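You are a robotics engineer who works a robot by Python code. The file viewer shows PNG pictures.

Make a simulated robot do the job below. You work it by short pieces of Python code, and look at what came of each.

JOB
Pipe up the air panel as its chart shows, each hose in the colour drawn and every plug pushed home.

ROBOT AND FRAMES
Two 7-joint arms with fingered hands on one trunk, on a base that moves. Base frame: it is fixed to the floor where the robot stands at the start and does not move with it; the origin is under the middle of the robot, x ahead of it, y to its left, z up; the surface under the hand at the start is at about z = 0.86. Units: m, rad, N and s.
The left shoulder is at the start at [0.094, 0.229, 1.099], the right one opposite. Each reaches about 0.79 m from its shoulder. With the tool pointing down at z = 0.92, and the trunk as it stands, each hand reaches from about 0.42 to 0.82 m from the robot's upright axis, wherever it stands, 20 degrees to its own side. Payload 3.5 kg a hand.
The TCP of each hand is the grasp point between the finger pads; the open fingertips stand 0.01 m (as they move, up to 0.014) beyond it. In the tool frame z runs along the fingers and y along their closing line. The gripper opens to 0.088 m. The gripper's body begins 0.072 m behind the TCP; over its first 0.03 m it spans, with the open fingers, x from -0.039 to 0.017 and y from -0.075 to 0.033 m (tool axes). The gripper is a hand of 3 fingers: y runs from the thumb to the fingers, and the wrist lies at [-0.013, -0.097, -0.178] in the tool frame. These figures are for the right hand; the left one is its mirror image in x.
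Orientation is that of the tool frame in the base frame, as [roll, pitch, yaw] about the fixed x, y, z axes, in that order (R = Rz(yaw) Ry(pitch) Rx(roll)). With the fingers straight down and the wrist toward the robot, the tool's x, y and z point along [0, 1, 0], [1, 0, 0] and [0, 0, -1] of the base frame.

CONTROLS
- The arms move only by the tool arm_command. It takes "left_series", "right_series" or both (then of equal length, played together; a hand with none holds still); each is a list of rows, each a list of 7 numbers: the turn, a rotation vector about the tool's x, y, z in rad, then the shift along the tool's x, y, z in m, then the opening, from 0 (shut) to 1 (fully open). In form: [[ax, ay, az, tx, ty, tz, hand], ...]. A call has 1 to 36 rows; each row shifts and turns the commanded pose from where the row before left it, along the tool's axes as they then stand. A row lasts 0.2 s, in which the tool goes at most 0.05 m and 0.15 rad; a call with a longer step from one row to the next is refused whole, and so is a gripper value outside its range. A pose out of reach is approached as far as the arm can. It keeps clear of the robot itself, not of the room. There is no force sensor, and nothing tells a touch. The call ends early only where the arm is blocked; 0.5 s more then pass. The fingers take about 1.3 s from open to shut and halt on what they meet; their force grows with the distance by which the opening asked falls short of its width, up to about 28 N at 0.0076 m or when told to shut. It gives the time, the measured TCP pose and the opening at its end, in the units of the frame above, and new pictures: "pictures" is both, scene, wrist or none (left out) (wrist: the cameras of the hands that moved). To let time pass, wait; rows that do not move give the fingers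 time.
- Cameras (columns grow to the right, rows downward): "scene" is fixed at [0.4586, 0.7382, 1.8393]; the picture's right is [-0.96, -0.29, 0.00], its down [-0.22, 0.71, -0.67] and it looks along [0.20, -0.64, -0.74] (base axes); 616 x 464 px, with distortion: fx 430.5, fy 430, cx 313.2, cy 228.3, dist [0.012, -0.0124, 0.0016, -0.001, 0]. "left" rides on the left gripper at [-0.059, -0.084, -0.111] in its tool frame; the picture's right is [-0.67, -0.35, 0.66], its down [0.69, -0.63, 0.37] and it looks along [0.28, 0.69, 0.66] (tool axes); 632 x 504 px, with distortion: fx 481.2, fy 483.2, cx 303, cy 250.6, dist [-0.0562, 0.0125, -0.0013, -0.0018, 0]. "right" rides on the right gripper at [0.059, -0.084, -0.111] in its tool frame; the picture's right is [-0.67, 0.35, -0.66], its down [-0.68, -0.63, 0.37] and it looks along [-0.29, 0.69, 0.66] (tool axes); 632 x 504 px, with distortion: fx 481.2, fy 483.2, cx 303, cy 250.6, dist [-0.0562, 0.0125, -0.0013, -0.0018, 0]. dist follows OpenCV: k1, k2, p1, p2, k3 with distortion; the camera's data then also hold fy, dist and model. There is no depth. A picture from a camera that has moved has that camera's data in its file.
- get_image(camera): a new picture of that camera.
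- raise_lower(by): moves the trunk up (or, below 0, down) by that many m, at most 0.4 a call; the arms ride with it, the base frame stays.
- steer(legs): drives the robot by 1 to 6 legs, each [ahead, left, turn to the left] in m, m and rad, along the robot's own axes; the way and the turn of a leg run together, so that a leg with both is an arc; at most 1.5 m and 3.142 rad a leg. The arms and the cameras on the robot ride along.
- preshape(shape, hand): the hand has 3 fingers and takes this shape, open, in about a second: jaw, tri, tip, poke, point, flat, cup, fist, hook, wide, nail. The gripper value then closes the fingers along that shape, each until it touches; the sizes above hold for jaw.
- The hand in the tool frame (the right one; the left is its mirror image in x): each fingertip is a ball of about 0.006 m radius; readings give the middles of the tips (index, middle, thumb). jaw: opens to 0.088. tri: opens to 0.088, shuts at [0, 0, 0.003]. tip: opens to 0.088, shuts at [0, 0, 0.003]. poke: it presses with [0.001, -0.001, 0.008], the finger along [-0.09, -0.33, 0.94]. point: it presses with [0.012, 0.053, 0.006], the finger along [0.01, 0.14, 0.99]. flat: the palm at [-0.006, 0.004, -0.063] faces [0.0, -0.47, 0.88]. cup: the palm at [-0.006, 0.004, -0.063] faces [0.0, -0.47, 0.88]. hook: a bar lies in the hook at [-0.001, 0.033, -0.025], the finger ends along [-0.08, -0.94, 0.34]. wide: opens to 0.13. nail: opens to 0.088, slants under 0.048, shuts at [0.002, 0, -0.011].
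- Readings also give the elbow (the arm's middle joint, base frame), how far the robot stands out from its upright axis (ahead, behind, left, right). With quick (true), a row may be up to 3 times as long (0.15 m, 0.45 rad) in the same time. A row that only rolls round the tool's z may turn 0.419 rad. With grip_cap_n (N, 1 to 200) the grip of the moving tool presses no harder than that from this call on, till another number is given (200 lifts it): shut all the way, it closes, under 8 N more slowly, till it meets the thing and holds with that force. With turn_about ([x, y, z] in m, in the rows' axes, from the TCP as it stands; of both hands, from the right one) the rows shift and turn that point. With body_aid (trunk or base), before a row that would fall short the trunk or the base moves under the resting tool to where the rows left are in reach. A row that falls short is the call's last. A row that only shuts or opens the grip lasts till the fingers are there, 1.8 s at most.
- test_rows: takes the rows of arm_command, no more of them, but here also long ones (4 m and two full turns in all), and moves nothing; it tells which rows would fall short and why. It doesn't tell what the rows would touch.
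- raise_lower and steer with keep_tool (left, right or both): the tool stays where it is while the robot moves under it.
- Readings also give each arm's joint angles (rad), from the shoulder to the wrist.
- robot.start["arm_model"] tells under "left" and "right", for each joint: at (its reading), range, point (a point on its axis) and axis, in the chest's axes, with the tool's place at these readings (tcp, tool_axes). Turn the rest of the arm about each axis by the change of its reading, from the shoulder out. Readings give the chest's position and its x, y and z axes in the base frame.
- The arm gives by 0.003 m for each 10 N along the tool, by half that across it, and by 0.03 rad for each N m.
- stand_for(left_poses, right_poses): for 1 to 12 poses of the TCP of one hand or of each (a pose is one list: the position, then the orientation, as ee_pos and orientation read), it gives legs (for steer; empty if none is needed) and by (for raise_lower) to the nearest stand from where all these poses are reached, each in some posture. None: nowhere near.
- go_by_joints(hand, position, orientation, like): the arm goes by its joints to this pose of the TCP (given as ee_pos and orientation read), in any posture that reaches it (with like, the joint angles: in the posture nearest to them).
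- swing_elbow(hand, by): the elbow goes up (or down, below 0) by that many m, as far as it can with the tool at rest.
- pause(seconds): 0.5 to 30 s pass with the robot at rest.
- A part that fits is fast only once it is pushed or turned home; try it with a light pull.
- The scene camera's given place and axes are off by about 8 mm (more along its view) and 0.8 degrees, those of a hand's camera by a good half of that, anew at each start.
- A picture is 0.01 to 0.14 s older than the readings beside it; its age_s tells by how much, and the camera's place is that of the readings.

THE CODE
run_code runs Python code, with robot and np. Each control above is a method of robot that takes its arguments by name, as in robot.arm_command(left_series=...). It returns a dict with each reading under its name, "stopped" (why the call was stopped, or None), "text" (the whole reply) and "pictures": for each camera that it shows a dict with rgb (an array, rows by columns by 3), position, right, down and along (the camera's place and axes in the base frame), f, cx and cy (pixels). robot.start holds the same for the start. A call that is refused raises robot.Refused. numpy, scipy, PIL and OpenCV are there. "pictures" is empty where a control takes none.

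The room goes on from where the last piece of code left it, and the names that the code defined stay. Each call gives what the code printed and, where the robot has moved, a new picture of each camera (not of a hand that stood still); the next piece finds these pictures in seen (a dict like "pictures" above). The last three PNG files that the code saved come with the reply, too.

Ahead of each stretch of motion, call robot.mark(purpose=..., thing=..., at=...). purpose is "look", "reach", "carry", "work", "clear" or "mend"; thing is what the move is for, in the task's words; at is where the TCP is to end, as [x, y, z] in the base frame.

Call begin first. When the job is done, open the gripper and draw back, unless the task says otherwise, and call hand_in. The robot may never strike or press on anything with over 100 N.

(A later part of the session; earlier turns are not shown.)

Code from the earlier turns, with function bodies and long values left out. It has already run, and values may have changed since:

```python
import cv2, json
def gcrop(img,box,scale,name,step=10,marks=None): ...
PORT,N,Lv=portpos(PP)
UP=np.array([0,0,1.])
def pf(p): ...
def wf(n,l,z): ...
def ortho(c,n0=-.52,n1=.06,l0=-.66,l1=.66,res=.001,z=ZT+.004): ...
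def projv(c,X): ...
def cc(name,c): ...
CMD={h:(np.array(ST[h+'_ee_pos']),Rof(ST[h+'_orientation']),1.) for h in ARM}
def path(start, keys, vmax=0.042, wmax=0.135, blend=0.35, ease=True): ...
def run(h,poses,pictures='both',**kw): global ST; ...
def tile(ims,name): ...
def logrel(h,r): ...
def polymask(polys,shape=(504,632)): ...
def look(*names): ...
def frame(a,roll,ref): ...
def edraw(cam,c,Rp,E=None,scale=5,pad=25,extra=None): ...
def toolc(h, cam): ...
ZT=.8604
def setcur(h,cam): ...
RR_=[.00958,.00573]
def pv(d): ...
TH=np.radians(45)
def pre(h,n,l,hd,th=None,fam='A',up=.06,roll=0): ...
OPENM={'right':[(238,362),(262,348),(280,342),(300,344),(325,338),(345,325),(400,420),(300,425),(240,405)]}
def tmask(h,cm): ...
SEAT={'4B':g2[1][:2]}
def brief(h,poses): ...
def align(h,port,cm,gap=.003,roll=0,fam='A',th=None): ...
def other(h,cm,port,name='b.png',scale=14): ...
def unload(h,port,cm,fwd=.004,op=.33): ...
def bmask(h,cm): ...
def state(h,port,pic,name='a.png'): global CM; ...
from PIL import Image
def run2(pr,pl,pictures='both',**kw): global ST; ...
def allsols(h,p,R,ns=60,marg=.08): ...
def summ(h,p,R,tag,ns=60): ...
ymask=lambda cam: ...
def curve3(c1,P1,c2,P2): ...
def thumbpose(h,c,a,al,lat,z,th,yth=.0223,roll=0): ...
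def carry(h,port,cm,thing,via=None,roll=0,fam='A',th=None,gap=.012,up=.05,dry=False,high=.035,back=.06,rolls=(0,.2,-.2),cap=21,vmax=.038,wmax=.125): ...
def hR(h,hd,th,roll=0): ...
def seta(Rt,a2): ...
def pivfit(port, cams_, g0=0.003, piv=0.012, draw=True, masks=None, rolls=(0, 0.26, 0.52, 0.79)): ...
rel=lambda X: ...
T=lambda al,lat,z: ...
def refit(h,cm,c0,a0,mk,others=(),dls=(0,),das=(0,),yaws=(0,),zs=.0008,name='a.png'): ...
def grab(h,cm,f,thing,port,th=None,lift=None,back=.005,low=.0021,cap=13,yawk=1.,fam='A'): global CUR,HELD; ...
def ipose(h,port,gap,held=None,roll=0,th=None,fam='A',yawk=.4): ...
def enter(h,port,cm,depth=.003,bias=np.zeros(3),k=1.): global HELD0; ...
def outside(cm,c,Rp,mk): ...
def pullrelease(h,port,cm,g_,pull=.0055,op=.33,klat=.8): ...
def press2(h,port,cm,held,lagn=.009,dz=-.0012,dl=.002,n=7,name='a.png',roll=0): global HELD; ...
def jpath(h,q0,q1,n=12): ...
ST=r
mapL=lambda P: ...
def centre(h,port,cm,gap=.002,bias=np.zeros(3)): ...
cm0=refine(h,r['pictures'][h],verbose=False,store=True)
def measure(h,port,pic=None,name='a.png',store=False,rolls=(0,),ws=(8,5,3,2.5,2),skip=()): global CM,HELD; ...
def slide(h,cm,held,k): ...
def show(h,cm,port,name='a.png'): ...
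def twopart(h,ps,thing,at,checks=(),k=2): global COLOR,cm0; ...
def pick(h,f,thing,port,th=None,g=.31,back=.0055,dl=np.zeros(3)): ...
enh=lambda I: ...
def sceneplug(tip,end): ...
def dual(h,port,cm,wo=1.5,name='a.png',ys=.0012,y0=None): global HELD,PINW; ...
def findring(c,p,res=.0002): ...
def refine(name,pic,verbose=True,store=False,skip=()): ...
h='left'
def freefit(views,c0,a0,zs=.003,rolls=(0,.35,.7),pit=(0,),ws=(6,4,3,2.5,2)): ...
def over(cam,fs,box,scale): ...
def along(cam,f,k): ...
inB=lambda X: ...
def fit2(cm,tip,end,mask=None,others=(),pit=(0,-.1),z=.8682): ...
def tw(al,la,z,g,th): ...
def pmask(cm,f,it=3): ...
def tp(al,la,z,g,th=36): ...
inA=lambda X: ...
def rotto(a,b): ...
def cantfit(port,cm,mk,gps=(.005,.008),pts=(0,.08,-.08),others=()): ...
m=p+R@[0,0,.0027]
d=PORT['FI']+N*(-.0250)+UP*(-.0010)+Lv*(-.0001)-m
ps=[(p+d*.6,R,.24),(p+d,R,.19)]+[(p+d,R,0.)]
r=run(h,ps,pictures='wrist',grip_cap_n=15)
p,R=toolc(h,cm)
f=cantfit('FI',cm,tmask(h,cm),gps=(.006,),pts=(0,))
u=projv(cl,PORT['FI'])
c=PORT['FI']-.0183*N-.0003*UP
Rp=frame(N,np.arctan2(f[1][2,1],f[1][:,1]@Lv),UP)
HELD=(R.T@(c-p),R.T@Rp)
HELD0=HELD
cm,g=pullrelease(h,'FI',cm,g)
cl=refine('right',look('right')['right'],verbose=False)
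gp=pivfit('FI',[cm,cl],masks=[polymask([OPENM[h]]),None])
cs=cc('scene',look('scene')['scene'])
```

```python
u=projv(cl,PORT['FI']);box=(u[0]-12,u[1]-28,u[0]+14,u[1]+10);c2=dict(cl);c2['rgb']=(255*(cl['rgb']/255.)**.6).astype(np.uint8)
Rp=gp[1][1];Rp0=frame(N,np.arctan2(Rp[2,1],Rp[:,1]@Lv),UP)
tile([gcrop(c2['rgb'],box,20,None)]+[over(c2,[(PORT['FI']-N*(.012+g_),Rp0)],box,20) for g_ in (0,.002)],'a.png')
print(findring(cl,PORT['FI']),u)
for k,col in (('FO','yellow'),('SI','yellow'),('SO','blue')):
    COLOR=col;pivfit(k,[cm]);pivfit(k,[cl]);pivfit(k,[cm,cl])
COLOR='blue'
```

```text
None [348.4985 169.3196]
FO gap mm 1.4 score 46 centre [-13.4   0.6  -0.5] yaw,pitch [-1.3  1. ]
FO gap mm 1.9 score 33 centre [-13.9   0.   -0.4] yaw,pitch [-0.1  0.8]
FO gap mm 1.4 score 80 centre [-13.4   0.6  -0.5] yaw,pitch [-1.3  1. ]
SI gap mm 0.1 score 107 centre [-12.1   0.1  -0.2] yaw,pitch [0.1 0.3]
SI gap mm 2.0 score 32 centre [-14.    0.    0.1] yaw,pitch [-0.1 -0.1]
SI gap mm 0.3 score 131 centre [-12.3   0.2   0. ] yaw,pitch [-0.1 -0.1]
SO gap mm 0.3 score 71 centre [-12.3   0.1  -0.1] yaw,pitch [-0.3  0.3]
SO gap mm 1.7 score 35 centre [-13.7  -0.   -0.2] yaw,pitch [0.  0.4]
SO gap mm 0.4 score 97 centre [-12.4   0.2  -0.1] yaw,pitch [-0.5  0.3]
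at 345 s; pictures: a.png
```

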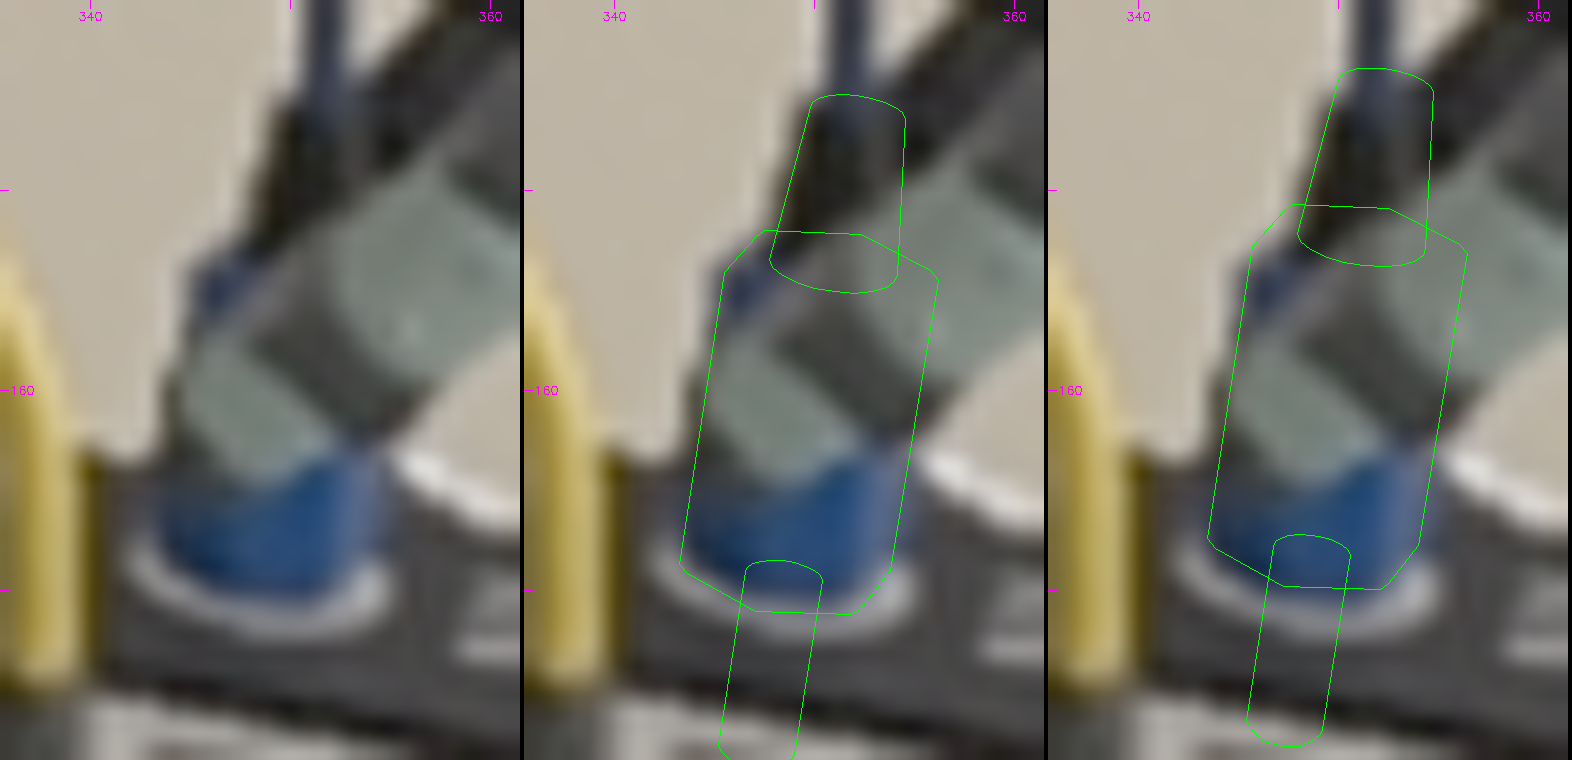

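```python
setcur(h,cm);st=CMD[h];COLOR='blue'
pp,Rp_=pre(h,-.195,.212,48,TH,up=.06)
keys=[(st[0]+.035*UP-.025*N,st[1],.33),(wf(-.15,.24,1.04),hR(h,22,45),.33),(pp,Rp_,.33)]
ps=path(st,keys,blend=.5,wmax=.13);print(len(ps),brief(h,ps+[(pp-.06*UP,Rp_,.33)]))
r=twopart(h,ps,'blue hose plug for valve 3 A',pp-.06*UP,checks=[('FI','blue'),('FO','yellow')])
cl=refine('right',look('right')['right'],verbose=False);gp=pivfit('FI',[cm0,cl])
cm=refine(h,r['pictures'][h])
tile([gcrop(cm['rgb'],(400,160,620,420),4,None),gcrop(cl['rgb'],(170,0,260,90),10,None)],'a.png')
```

```text
9 every row is in reach
left t 345.6 rows 2 stopped None err n,l,z mm [-0.8  1.7 -0.6] rot mrad [-2.1  1.4  4.6] open 0.0298 q [ 1.75  1.52 -1.25  1.61  2.36 -0.89 -1.16]
FI gap mm 2.0 score 83 centre [-14.    0.6  -0. ] yaw,pitch [-1.1  0.1]
FO gap mm 0.9 score 56 centre [-12.9  -0.   -0.4] yaw,pitch [0.2 0.9]
left t 348.1 rows 7 stopped None err n,l,z mm [-0.6  2.7 -1. ] rot mrad [-3.6  4.6  6.2] open 0.0298 q [ 1.75  1.34 -1.53  2.46  1.06 -1.63  1.22]
FI gap mm 1.5 score 105 centre [-13.5   0.5  -0.2] yaw,pitch [-0.8  0.4]
left ['1A'] pose corr [ 1.2  0.1  0.5 -0.4  2.8  0.7] res px [0.03]
at 348 s; pictures: scene, left, b.png, a.png
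```

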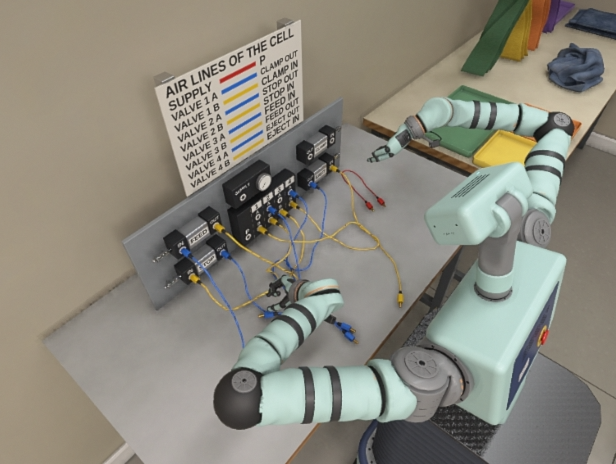

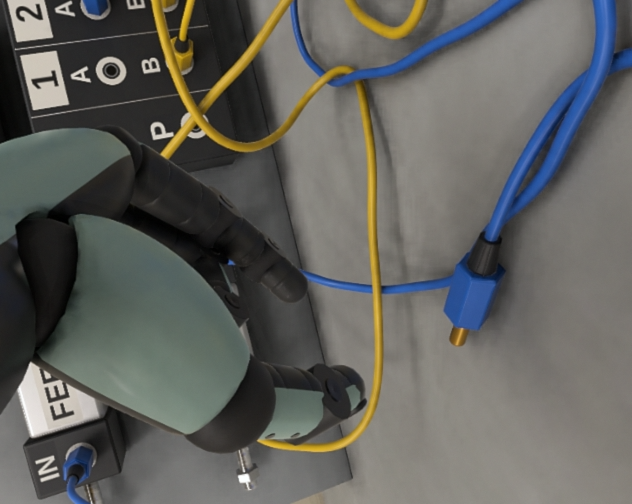

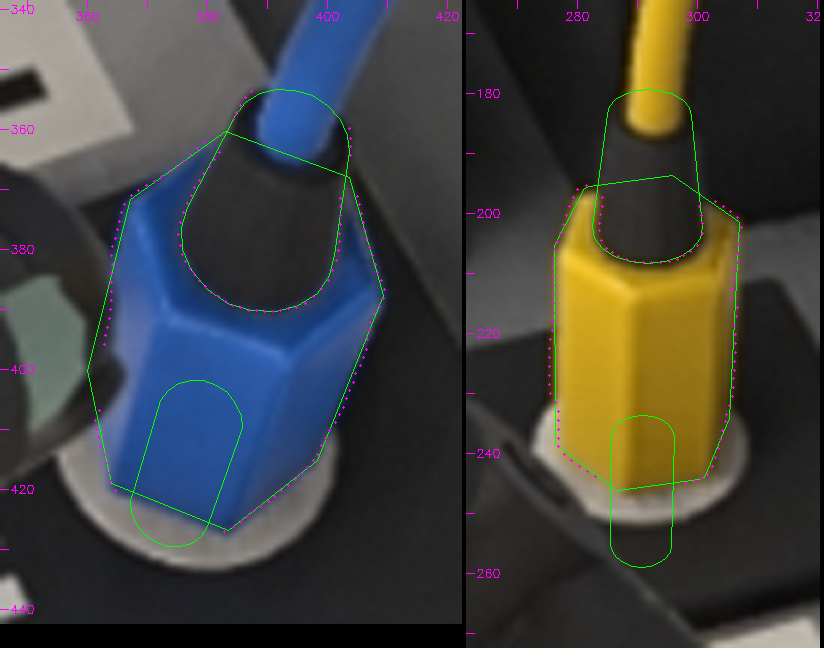

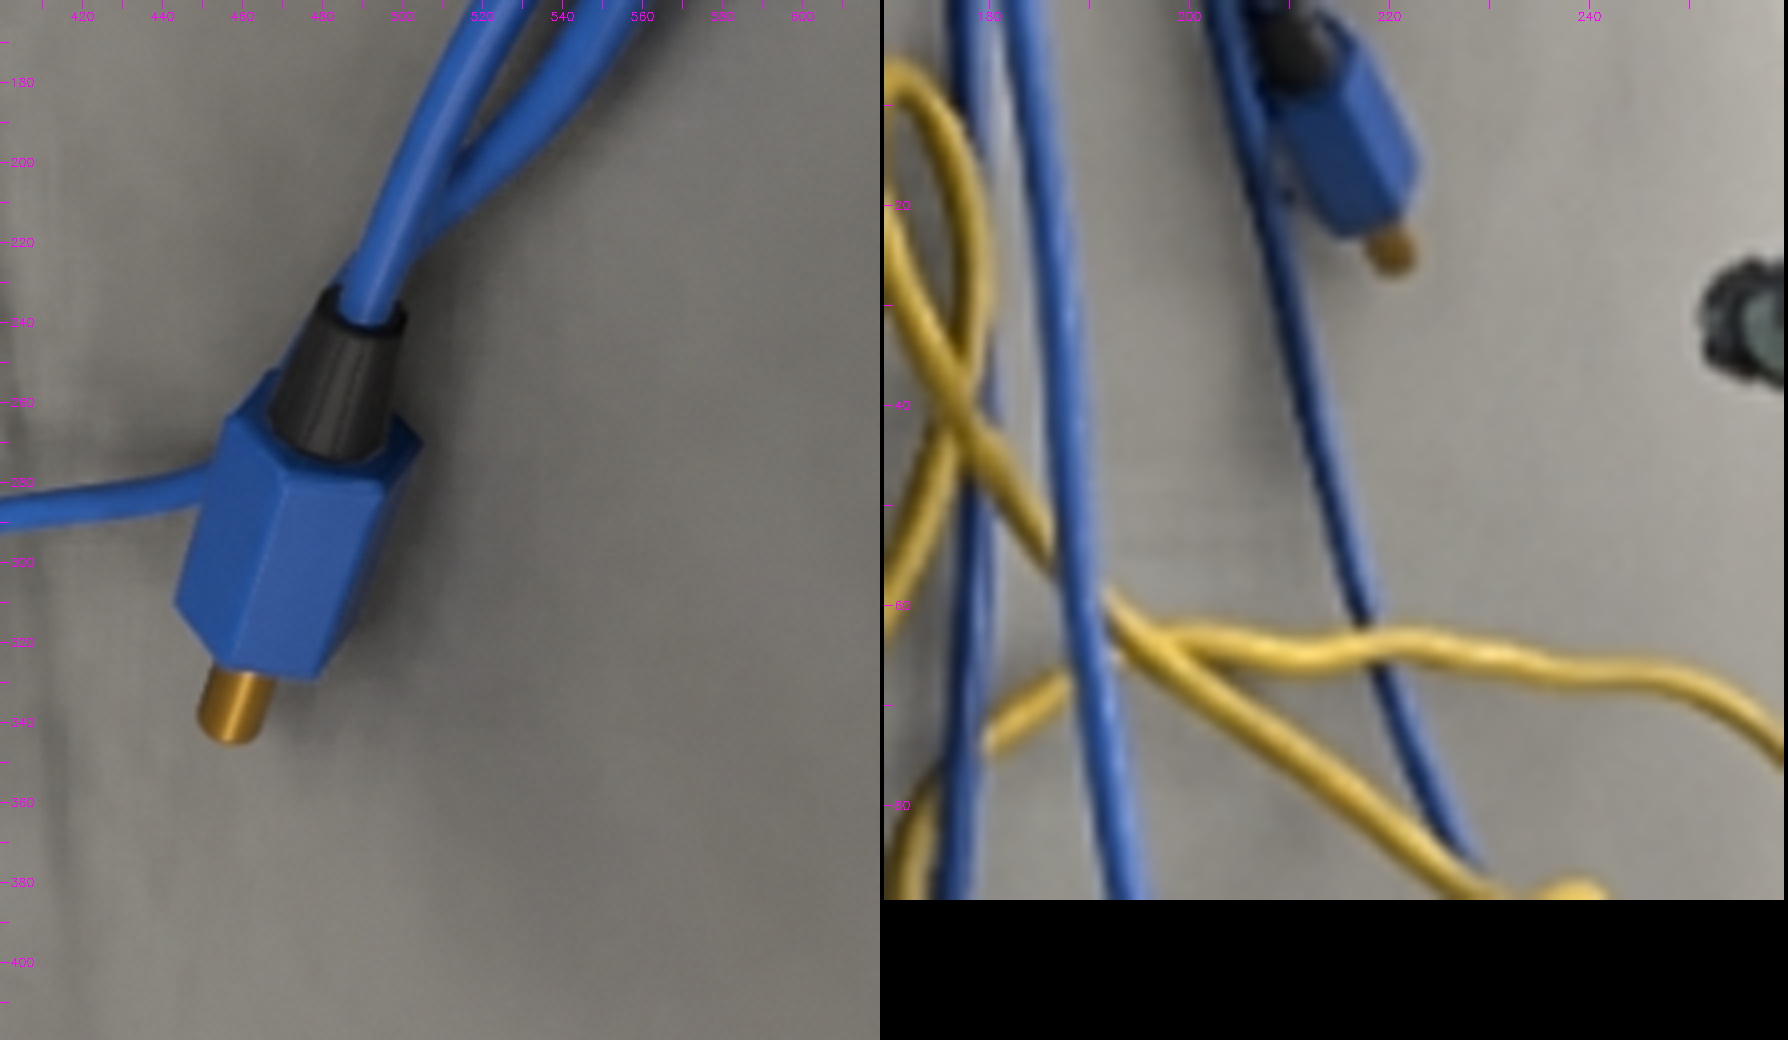

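```python
print(findring(cm0,PORT['FI']),projv(cm0,PORT['FI']),findring(cm0,PORT['FO']),projv(cm0,PORT['FO']))
def ringpts(port,r): t=np.linspace(0,2*np.pi,60);return PORT[port]+r*(np.cos(t)[:,None]*Lv+np.sin(t)[:,None]*UP)
box=(345,345,420,440);im=gcrop(cm0['rgb'],box,10,None)
for r_ in (.0095,.01,.0105): cv2.polylines(im,[((projv(cm0,ringpts('FI',r_))-box[:2]+.5)*10).astype(np.int32)],True,(255,0,0),1)
tile([im],'a.png')
```

```text
[377.6545 410.0508] [377.6569 409.9128] [290.6283 238.8492] [290.6949 238.6337]
at 348 s; pictures: a.png
```

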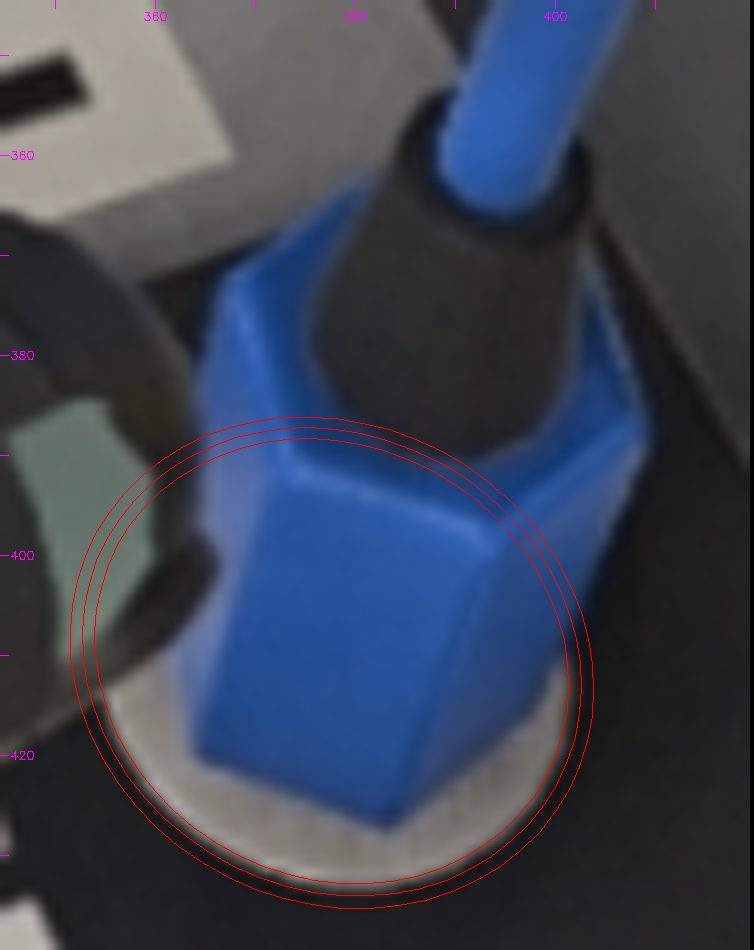

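```python
ims=[];c2=dict(cl);c2['rgb']=(255*(cl['rgb']/255.)**.6).astype(np.uint8);ims2=[]
for k in ('FI','SI','FO','SO'):
    u=projv(cl,PORT[k]);box=(u[0]-11,u[1]-33,u[0]+12,u[1]+8)
    Rp=SEAT[k][1];Rp0=frame(N,np.arctan2(Rp[2,1],Rp[:,1]@Lv),UP)
    im=over(c2,[(PORT[k]-N*.012,Rp0)],box,18);cv2.polylines(im,[((projv(cl,ringpts(k,RR_[0]))-[int(box[0]),int(box[1])]+.5)*18).astype(np.int32)],True,(255,0,0),1)
    ims.append(im);ims2.append(gcrop(c2['rgb'],box,18,None))
tile(ims,'a.png');tile(ims2,'b.png');print(RR_)
```

```text
[0.00958, 0.00573]
at 348 s; pictures: a.png, b.png
```

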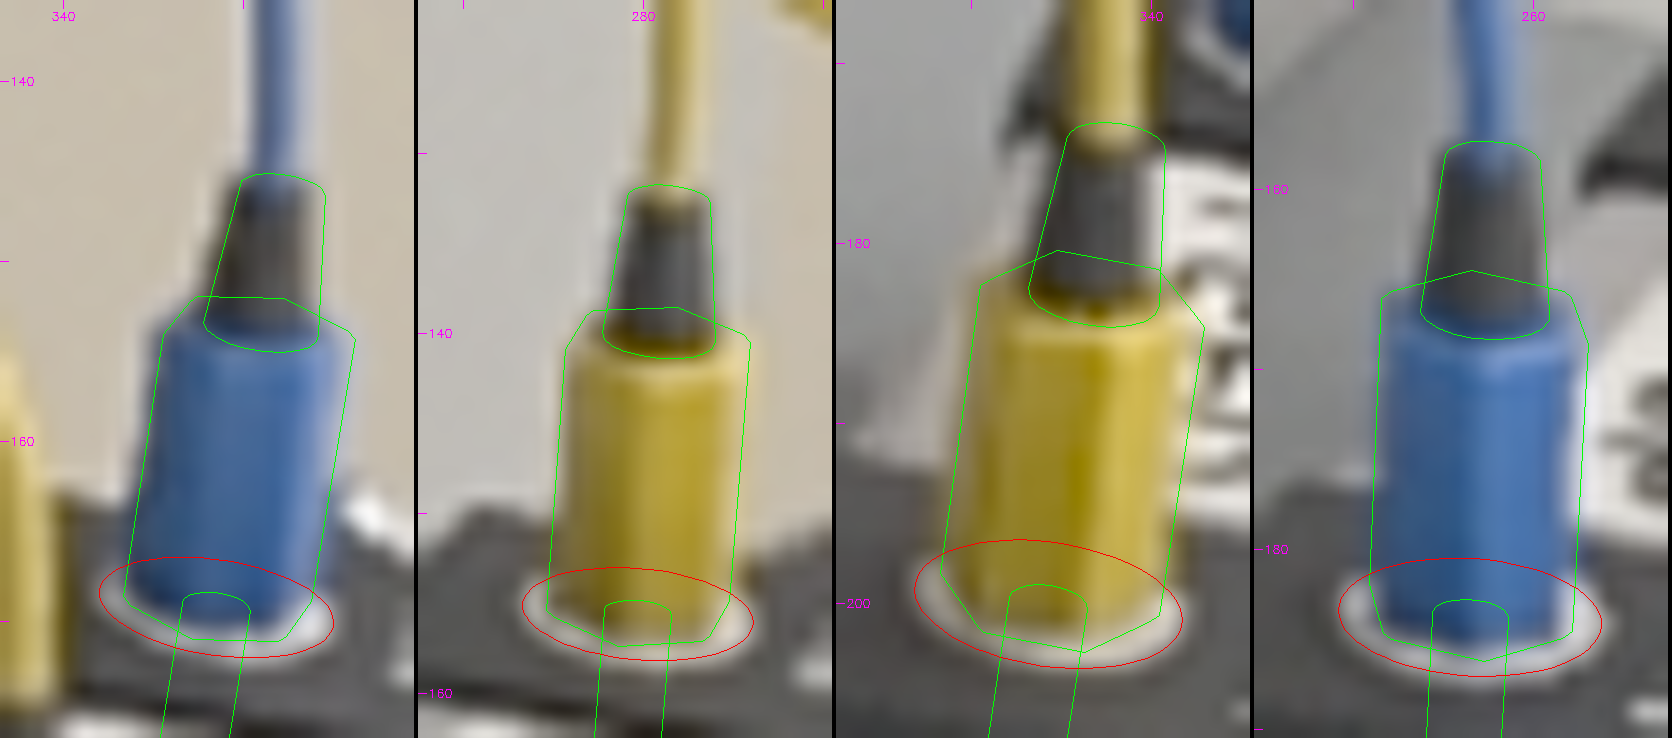

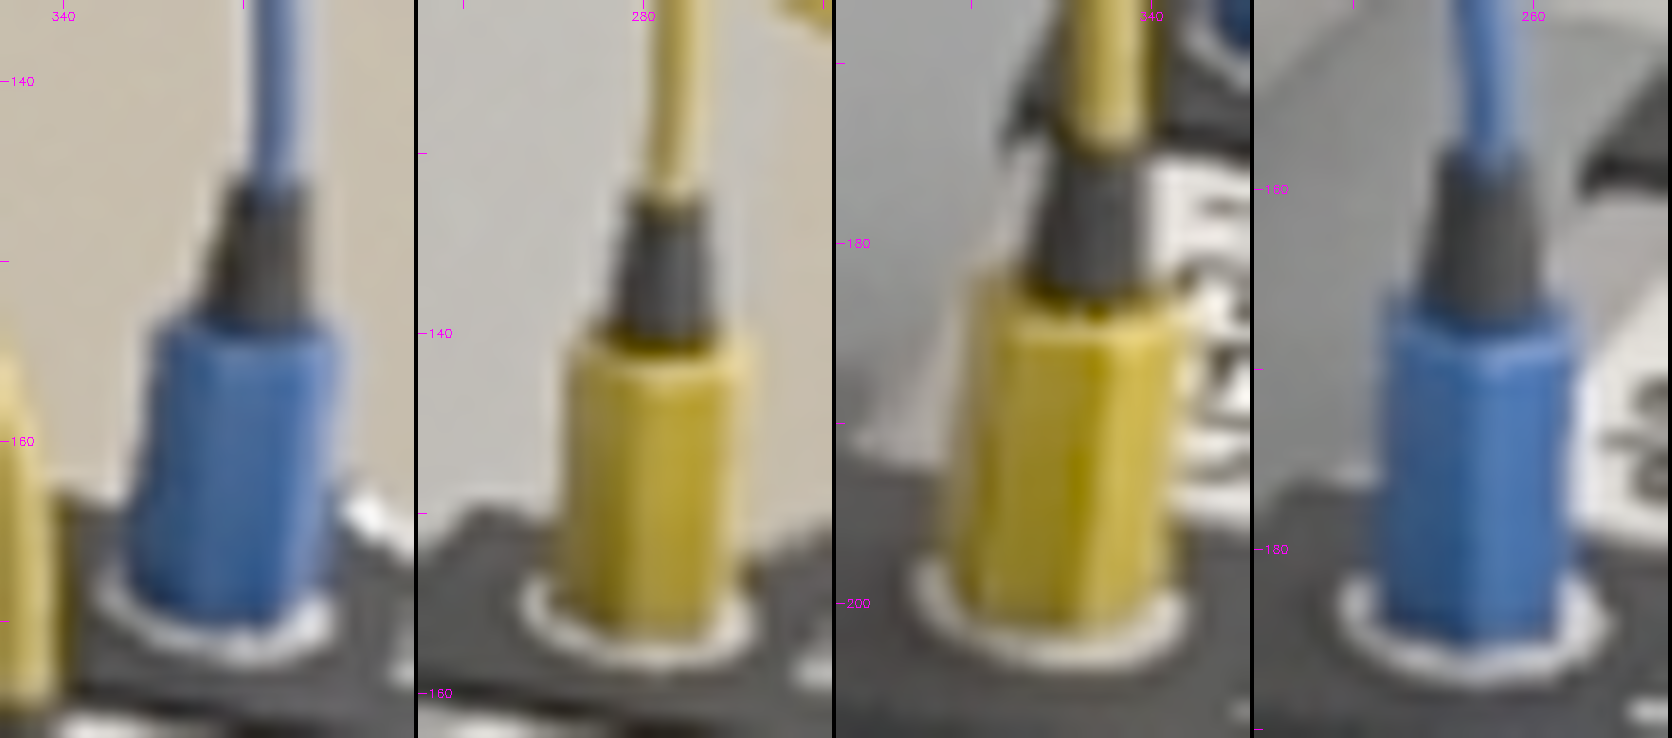

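```python
cm=refine(h,look(h)[h]);CM=cm
fB=fit2(cm,(457,341),(492,236),z=.8675,others=[cl])
aB=fB[1][:,0].copy();aB[2]=0;aB/=np.linalg.norm(aB);sB=np.cross(UP,aB)
inB=lambda X:np.round(np.c_[(X-fB[0])@aB,(X-fB[0])@sB,X[:,2]-ZT]*1e3,1)
X3=curve3(cm,[(400,288),(425,285),(448,280),(474,247),(483,232)],cl,[(225,80),(217,60),(212,42),(208,25),(205,10),(203,0),(200,-12)]);print(inB(X3))
tile([edraw(cm,fB[0],fB[1],fB[2][0],5,30),over(cl,[fB],(180,0,250,70),10)],'a.png')
p,R=toolc(h,cm);print(pf(p),pf(cm['position']))
```

```text
left ['1A'] pose corr [ 1.2  0.1  0.5 -0.4  2.8  0.7] res px [0.03]
score 157 [-0.1942  0.2137  0.8675] heading 49.1 pitch -0.1 tip z 0.8674
[400 288] [-0.144   0.2141  0.8694] 0.0
[425 285] [-0.1586  0.2133  0.8651] 0.1
[448 280] [-0.1717  0.2117  0.8621] 0.1
[474 247] [-0.194   0.1992  0.8629] 0.1
[483 232] [-0.2012  0.1944  0.8633] 0.1
[[ 33.1 -37.7   9. ]
 [ 23.  -27.2   4.7]
 [ 13.1 -18.3   1.7]
 [-10.8  -9.6   2.5]
 [-19.2  -7.3   2.9]]
[-0.1983  0.2073  0.9286] [-0.3357  0.181   0.9623]
at 348 s; pictures: a.png
```

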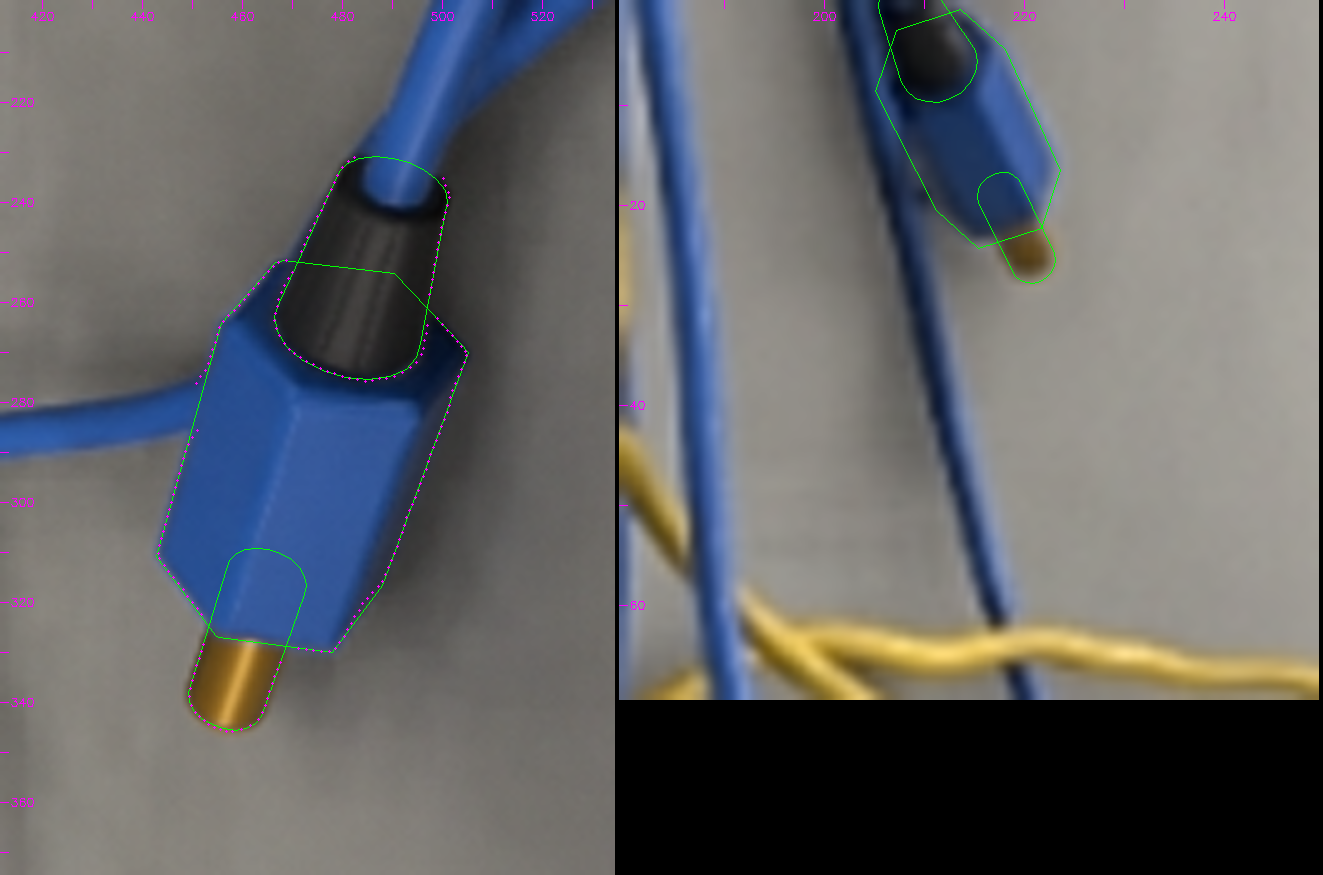

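```python
YFIX=None;f_=(fB[0]+.0012*UP,fB[1])
cm,fb=pick(h,f_,'blue hose plug','3A',np.radians(46),g=.35,back=.0062)
cl=refine('right',look('right')['right'],verbose=False);p,R=toolc(h,cm);u=projv(cl,p)
tile([over(cl,[(p+R@HELD[0],R@HELD[1])],(u[0]-60,0,u[0]+40,u[1]+60),9)],'b.png')
```

```text
left t 349.3 rows 4 stopped None err n,l,z mm [-0.7 -0.7  0.7] rot mrad [ 1.5 -1.9 -0.9] open 0.0315 q [ 1.59  1.24 -1.59  2.42  0.87 -1.7   1.33]
[[0.0003, 0.021, 0.0028], [0.0074, -0.0035, -0.0402], [0.0007, -0.0221, 0.0021]] [0.7355, 0.2025, 0.869]
edges [0] rms [None]
plug vs tips: ahead -38.0 left 86.2 up 2.2 yaw 56.6 plug z 0.868399999999991
NOT PICKED
at 349 s; pictures: scene, left, b.png
```

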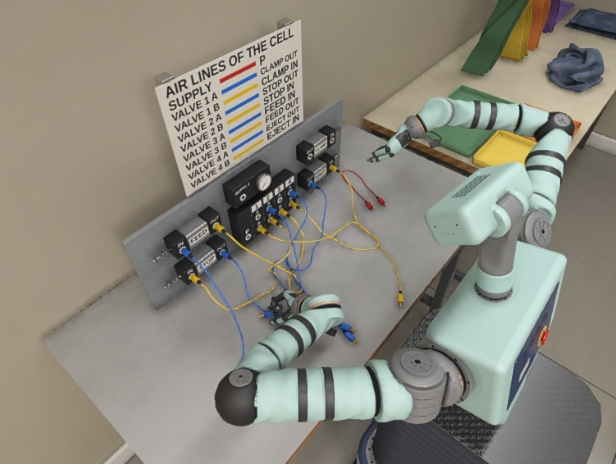

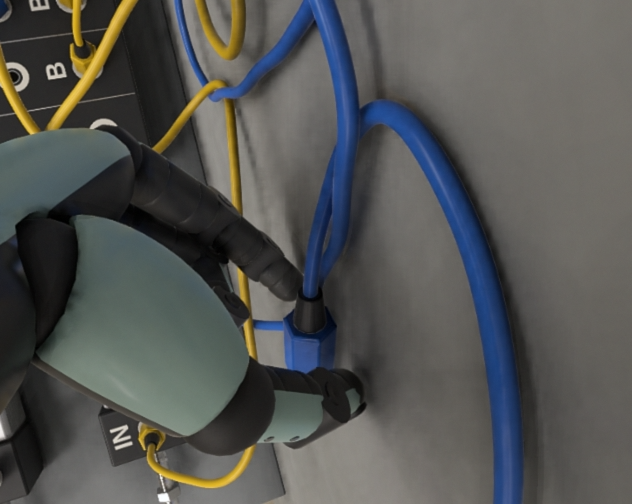

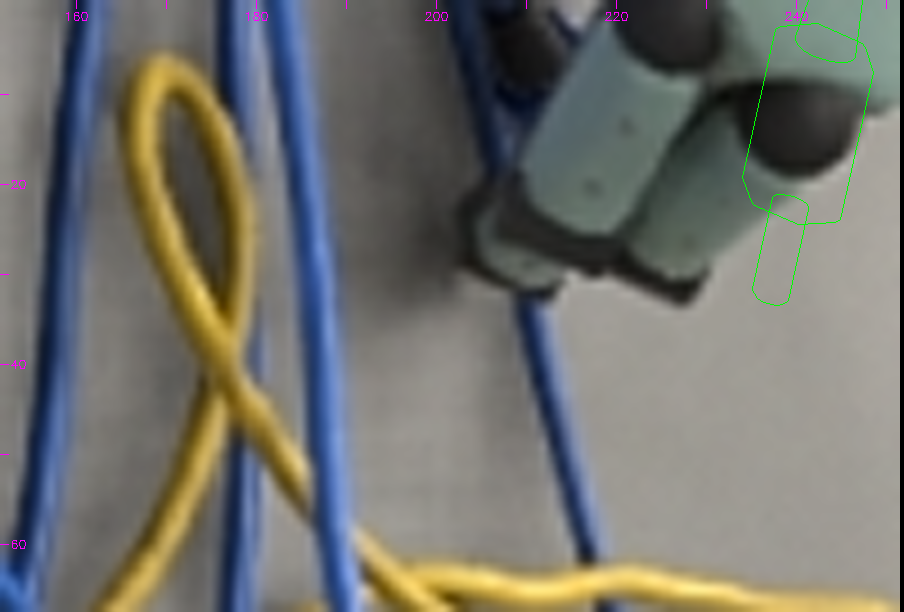

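```python
f=refit(h,cm,fB[0],aB,polymask([OPENM[h]]))
print(f[0][2])
```

```text
score 77 [-0.1955  0.2142  0.8676] plug vs tips: ahead 6.3 left 1.5 up 1.4 yaw -0.2 pitch 0.2 tips z 0.8662
0.8676475454527484
at 349 s; pictures: a.png
```

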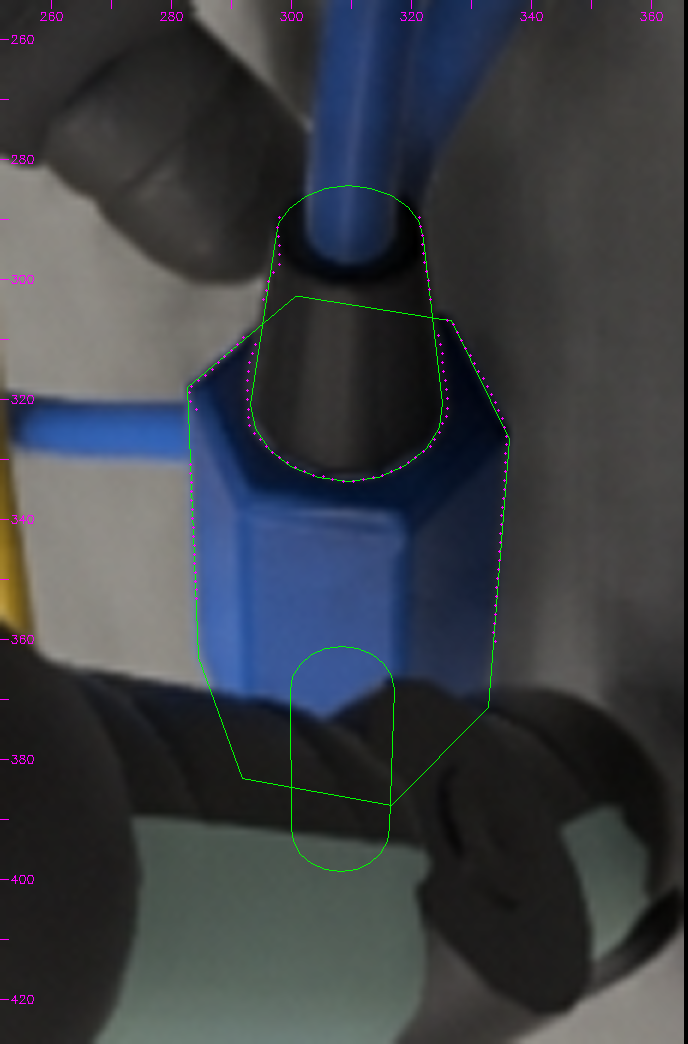

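```python
cm=grab(h,cm,f,'blue hose plug to valve 3 A','3A',th=np.radians(46),back=.0058,low=.0019)
cl=refine('right',look('right')['right'],verbose=False);p,R=toolc(h,cm);u=projv(cl,p)
tile([over(cl,[(p+R@HELD[0],R@HELD[1])],(u[0]-70,0,u[0]+40,u[1]+60),9)],'b.png')
```

```text
left t 351.6 rows 9 stopped None err n,l,z mm [-1.1  2.4 -0.6] rot mrad [ 1.1  4.2 -4.5] open 0.0067 q [ 1.67  1.27 -1.57  2.45  0.97 -1.71  1.32]
[[-0.0005, 0.009, 0.0045], [0.0068, -0.0031, -0.0469], [0.0, -0.0129, 0.0025]]
left ['P', '1A'] pose corr [-0.2 -1.1 -0.4  2.2 -0.7  1.2] res px [0.02 0.04]
in tool c [ 6.1 -1.7  8.1] a [0.733 0.11  0.671] tilt 42.2 | vs tips: ahead 7.8 up 0.9 lat 0.3 score 45 edges 96 pin edges 0 pin px out/miss/in (9, 0, 0)
pinch y mm -2.5
at 352 s; pictures: scene, left, a.png, b.png
```

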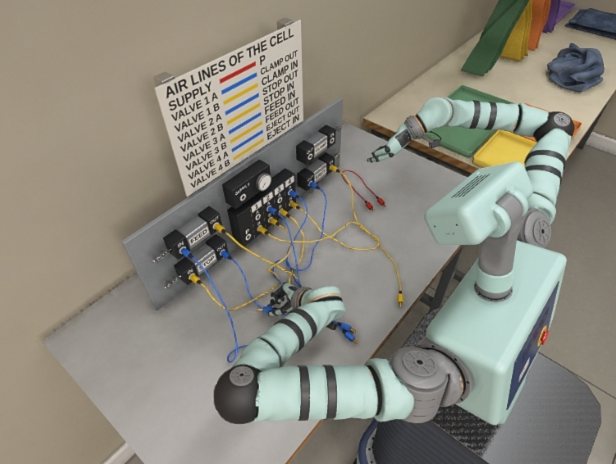

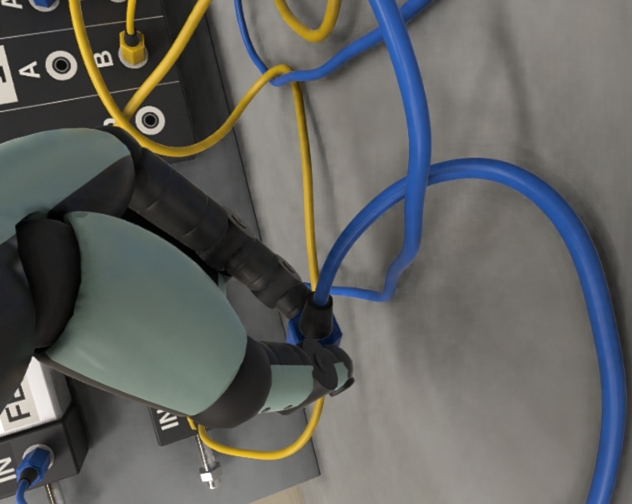

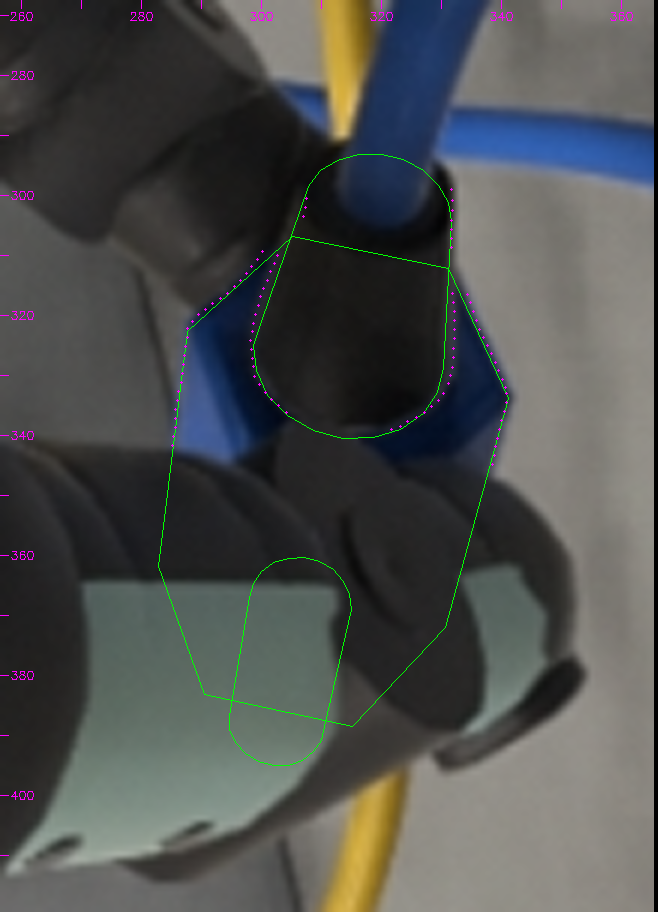

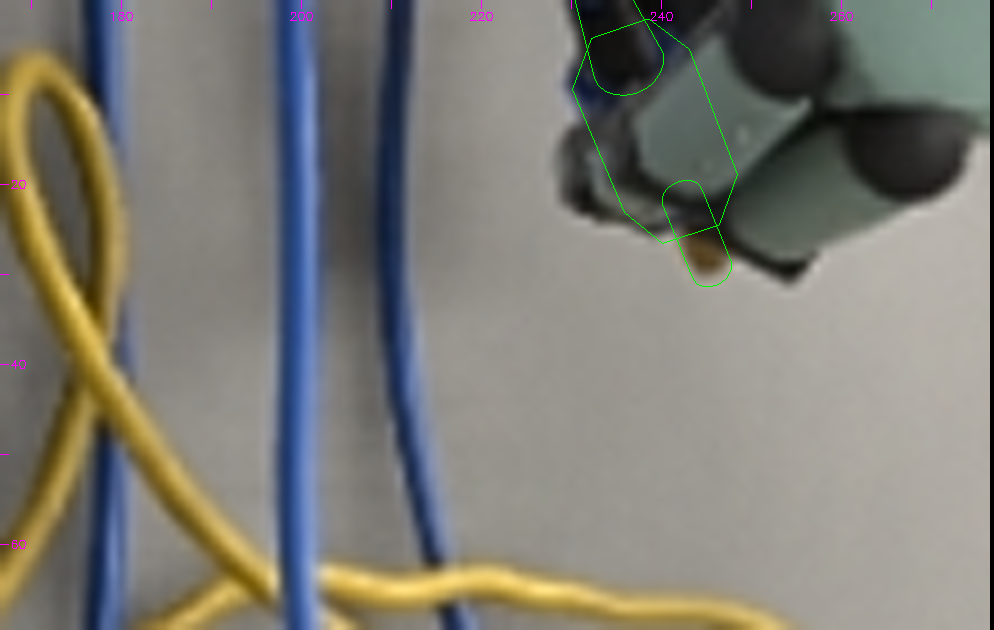

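```python
YFIX=-.0018;setcur(h,cm)
via=[(wf(-.19,.19,.99),hR(h,35,45),0),(wf(-.17,.05,1.025),hR(h,10,45),0)]
c2=carry(h,'3A',cm,'blue hose plug to valve 3 A',via=via,back=.05,high=.035,vmax=.036)
if c2 is not None:
    cm=c2;cl=other(h,cm,'3A')
```

```text
13 every row is in reach
left t 355.1 rows 13 stopped None err n,l,z mm [-0.4  0.8  1.8] rot mrad [-6.   2.2 -2. ] open 0.0049 q [ 1.88  0.72 -1.42  1.5   1.43 -0.74 -0.16]
[[-0.0001, 0.0077, 0.0041], [0.007, -0.0017, -0.0493], [-0.0009, -0.0129, 0.0027]]
left ['3A', 'CI', '3B', '2B', 'EO', '4A', '4B'] pose corr [ 1.  -0.8  0.3  2.1  0.7 -1. ] res px [0.08 0.01 0.09 0.29 0.14 0.16 0.11]
in tool c [ 5.1 -3.7  6.2] a [0.779 0.001 0.627] tilt 38.8 | vs tips: ahead 6.1 up 1.3 lat -1.1 score 58 edges 105 pin edges 8 pin px out/miss/in (0, 0, 29)
slid along the ray mm 4.0
pin tip from port n,l,z mm [-11.31   2.49   4.17] axis yaw,pitch deg [2.2 3.6]
px per mm n,l,z [array([0.02, 0.85]), array([ 0.46, -0.63]), array([1.01, 0.26])]
at 356 s; pictures: scene, left, a.png, b.png
```

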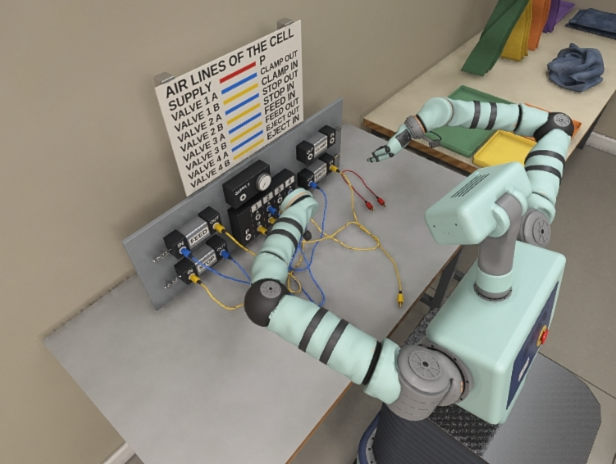

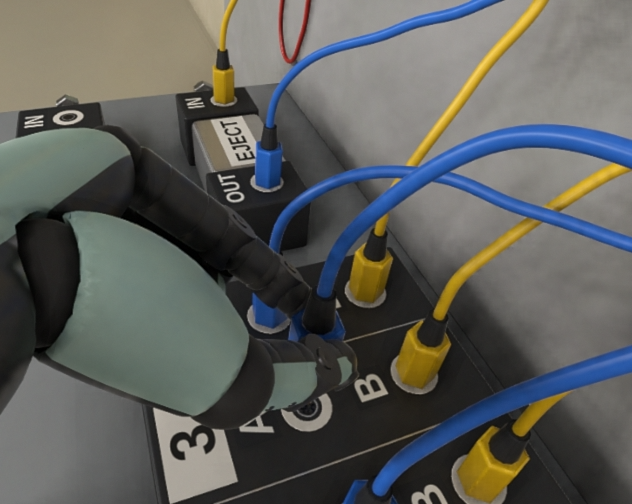

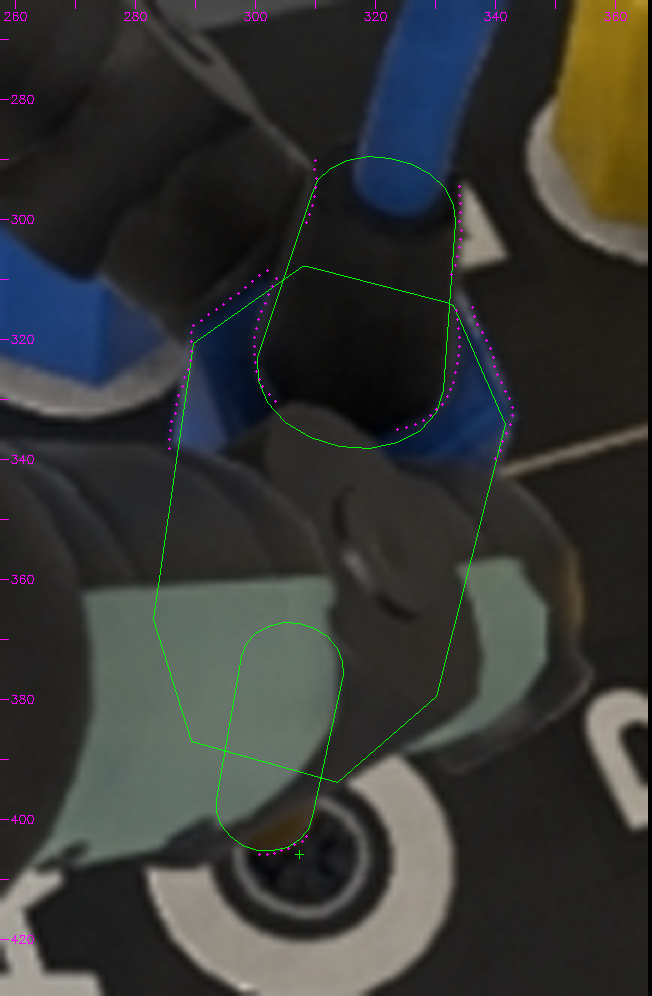

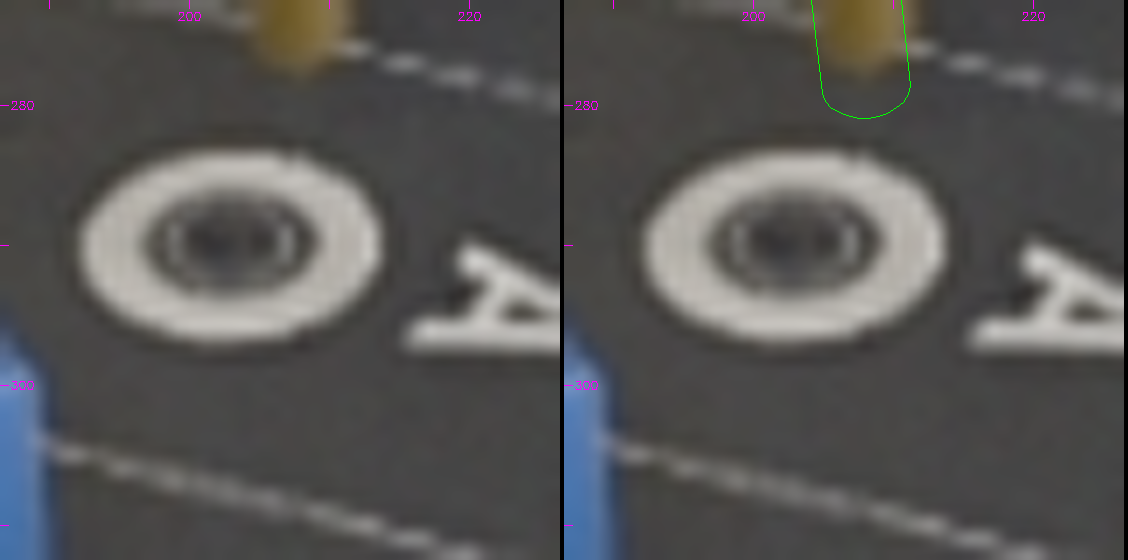

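```python
HELD=slide(h,cm,HELD,-.0033);dual(h,'3A',cm,ys=.003,y0=-.0033,name='c.png')
ct,at=HELD[0],HELD[1][:,0];YFIX=(ct-at*((ct-[0,0,.003])@at))[1];print(YFIX)
cm=align(h,'3A',cm,gap=.0035);cl=other(h,cm,'3A')
```

```text
edges [98, 53] rms [0.54, 0.59]
tip [-14.4   3.5   3.8] yaw,pitch [1.8 2.3] c [ 4.8025 -3.0723  6.8831]
-0.003121595955562697
left t 357.1 rows 2 stopped None err n,l,z mm [-0.4  1.9 -1. ] rot mrad [-2.5  2.1 -1.5] open 0.0065 q [ 1.86  0.69 -1.4   1.4   1.61 -0.74 -0.37]
left ['3A', 'CI', '3B', '2B', 'EO', '4A', '4B'] pose corr [-0.9 -1.3  1.4  1.1  0.1 -1.6] res px [0.06 0.06 0.06 0.18 0.22 0.26 0.12]
in tool c [ 5.5 -2.5  6.8] a [0.785 0.077 0.614] tilt 37.9 | vs tips: ahead 6.9 up 1.2 lat -0.3 score 49 edges 103 pin edges 0 pin px out/miss/in (0, 0, 0)
slid along the ray mm -0.2
pin tip from port n,l,z mm [-3.53 -1.57  0.45] axis yaw,pitch deg [-4.4  2.2]
px per mm n,l,z [array([0.02, 0.85]), array([ 0.46, -0.63]), array([1.01, 0.26])]
at 357 s; pictures: scene, left, c.png, a.png, b.png
```

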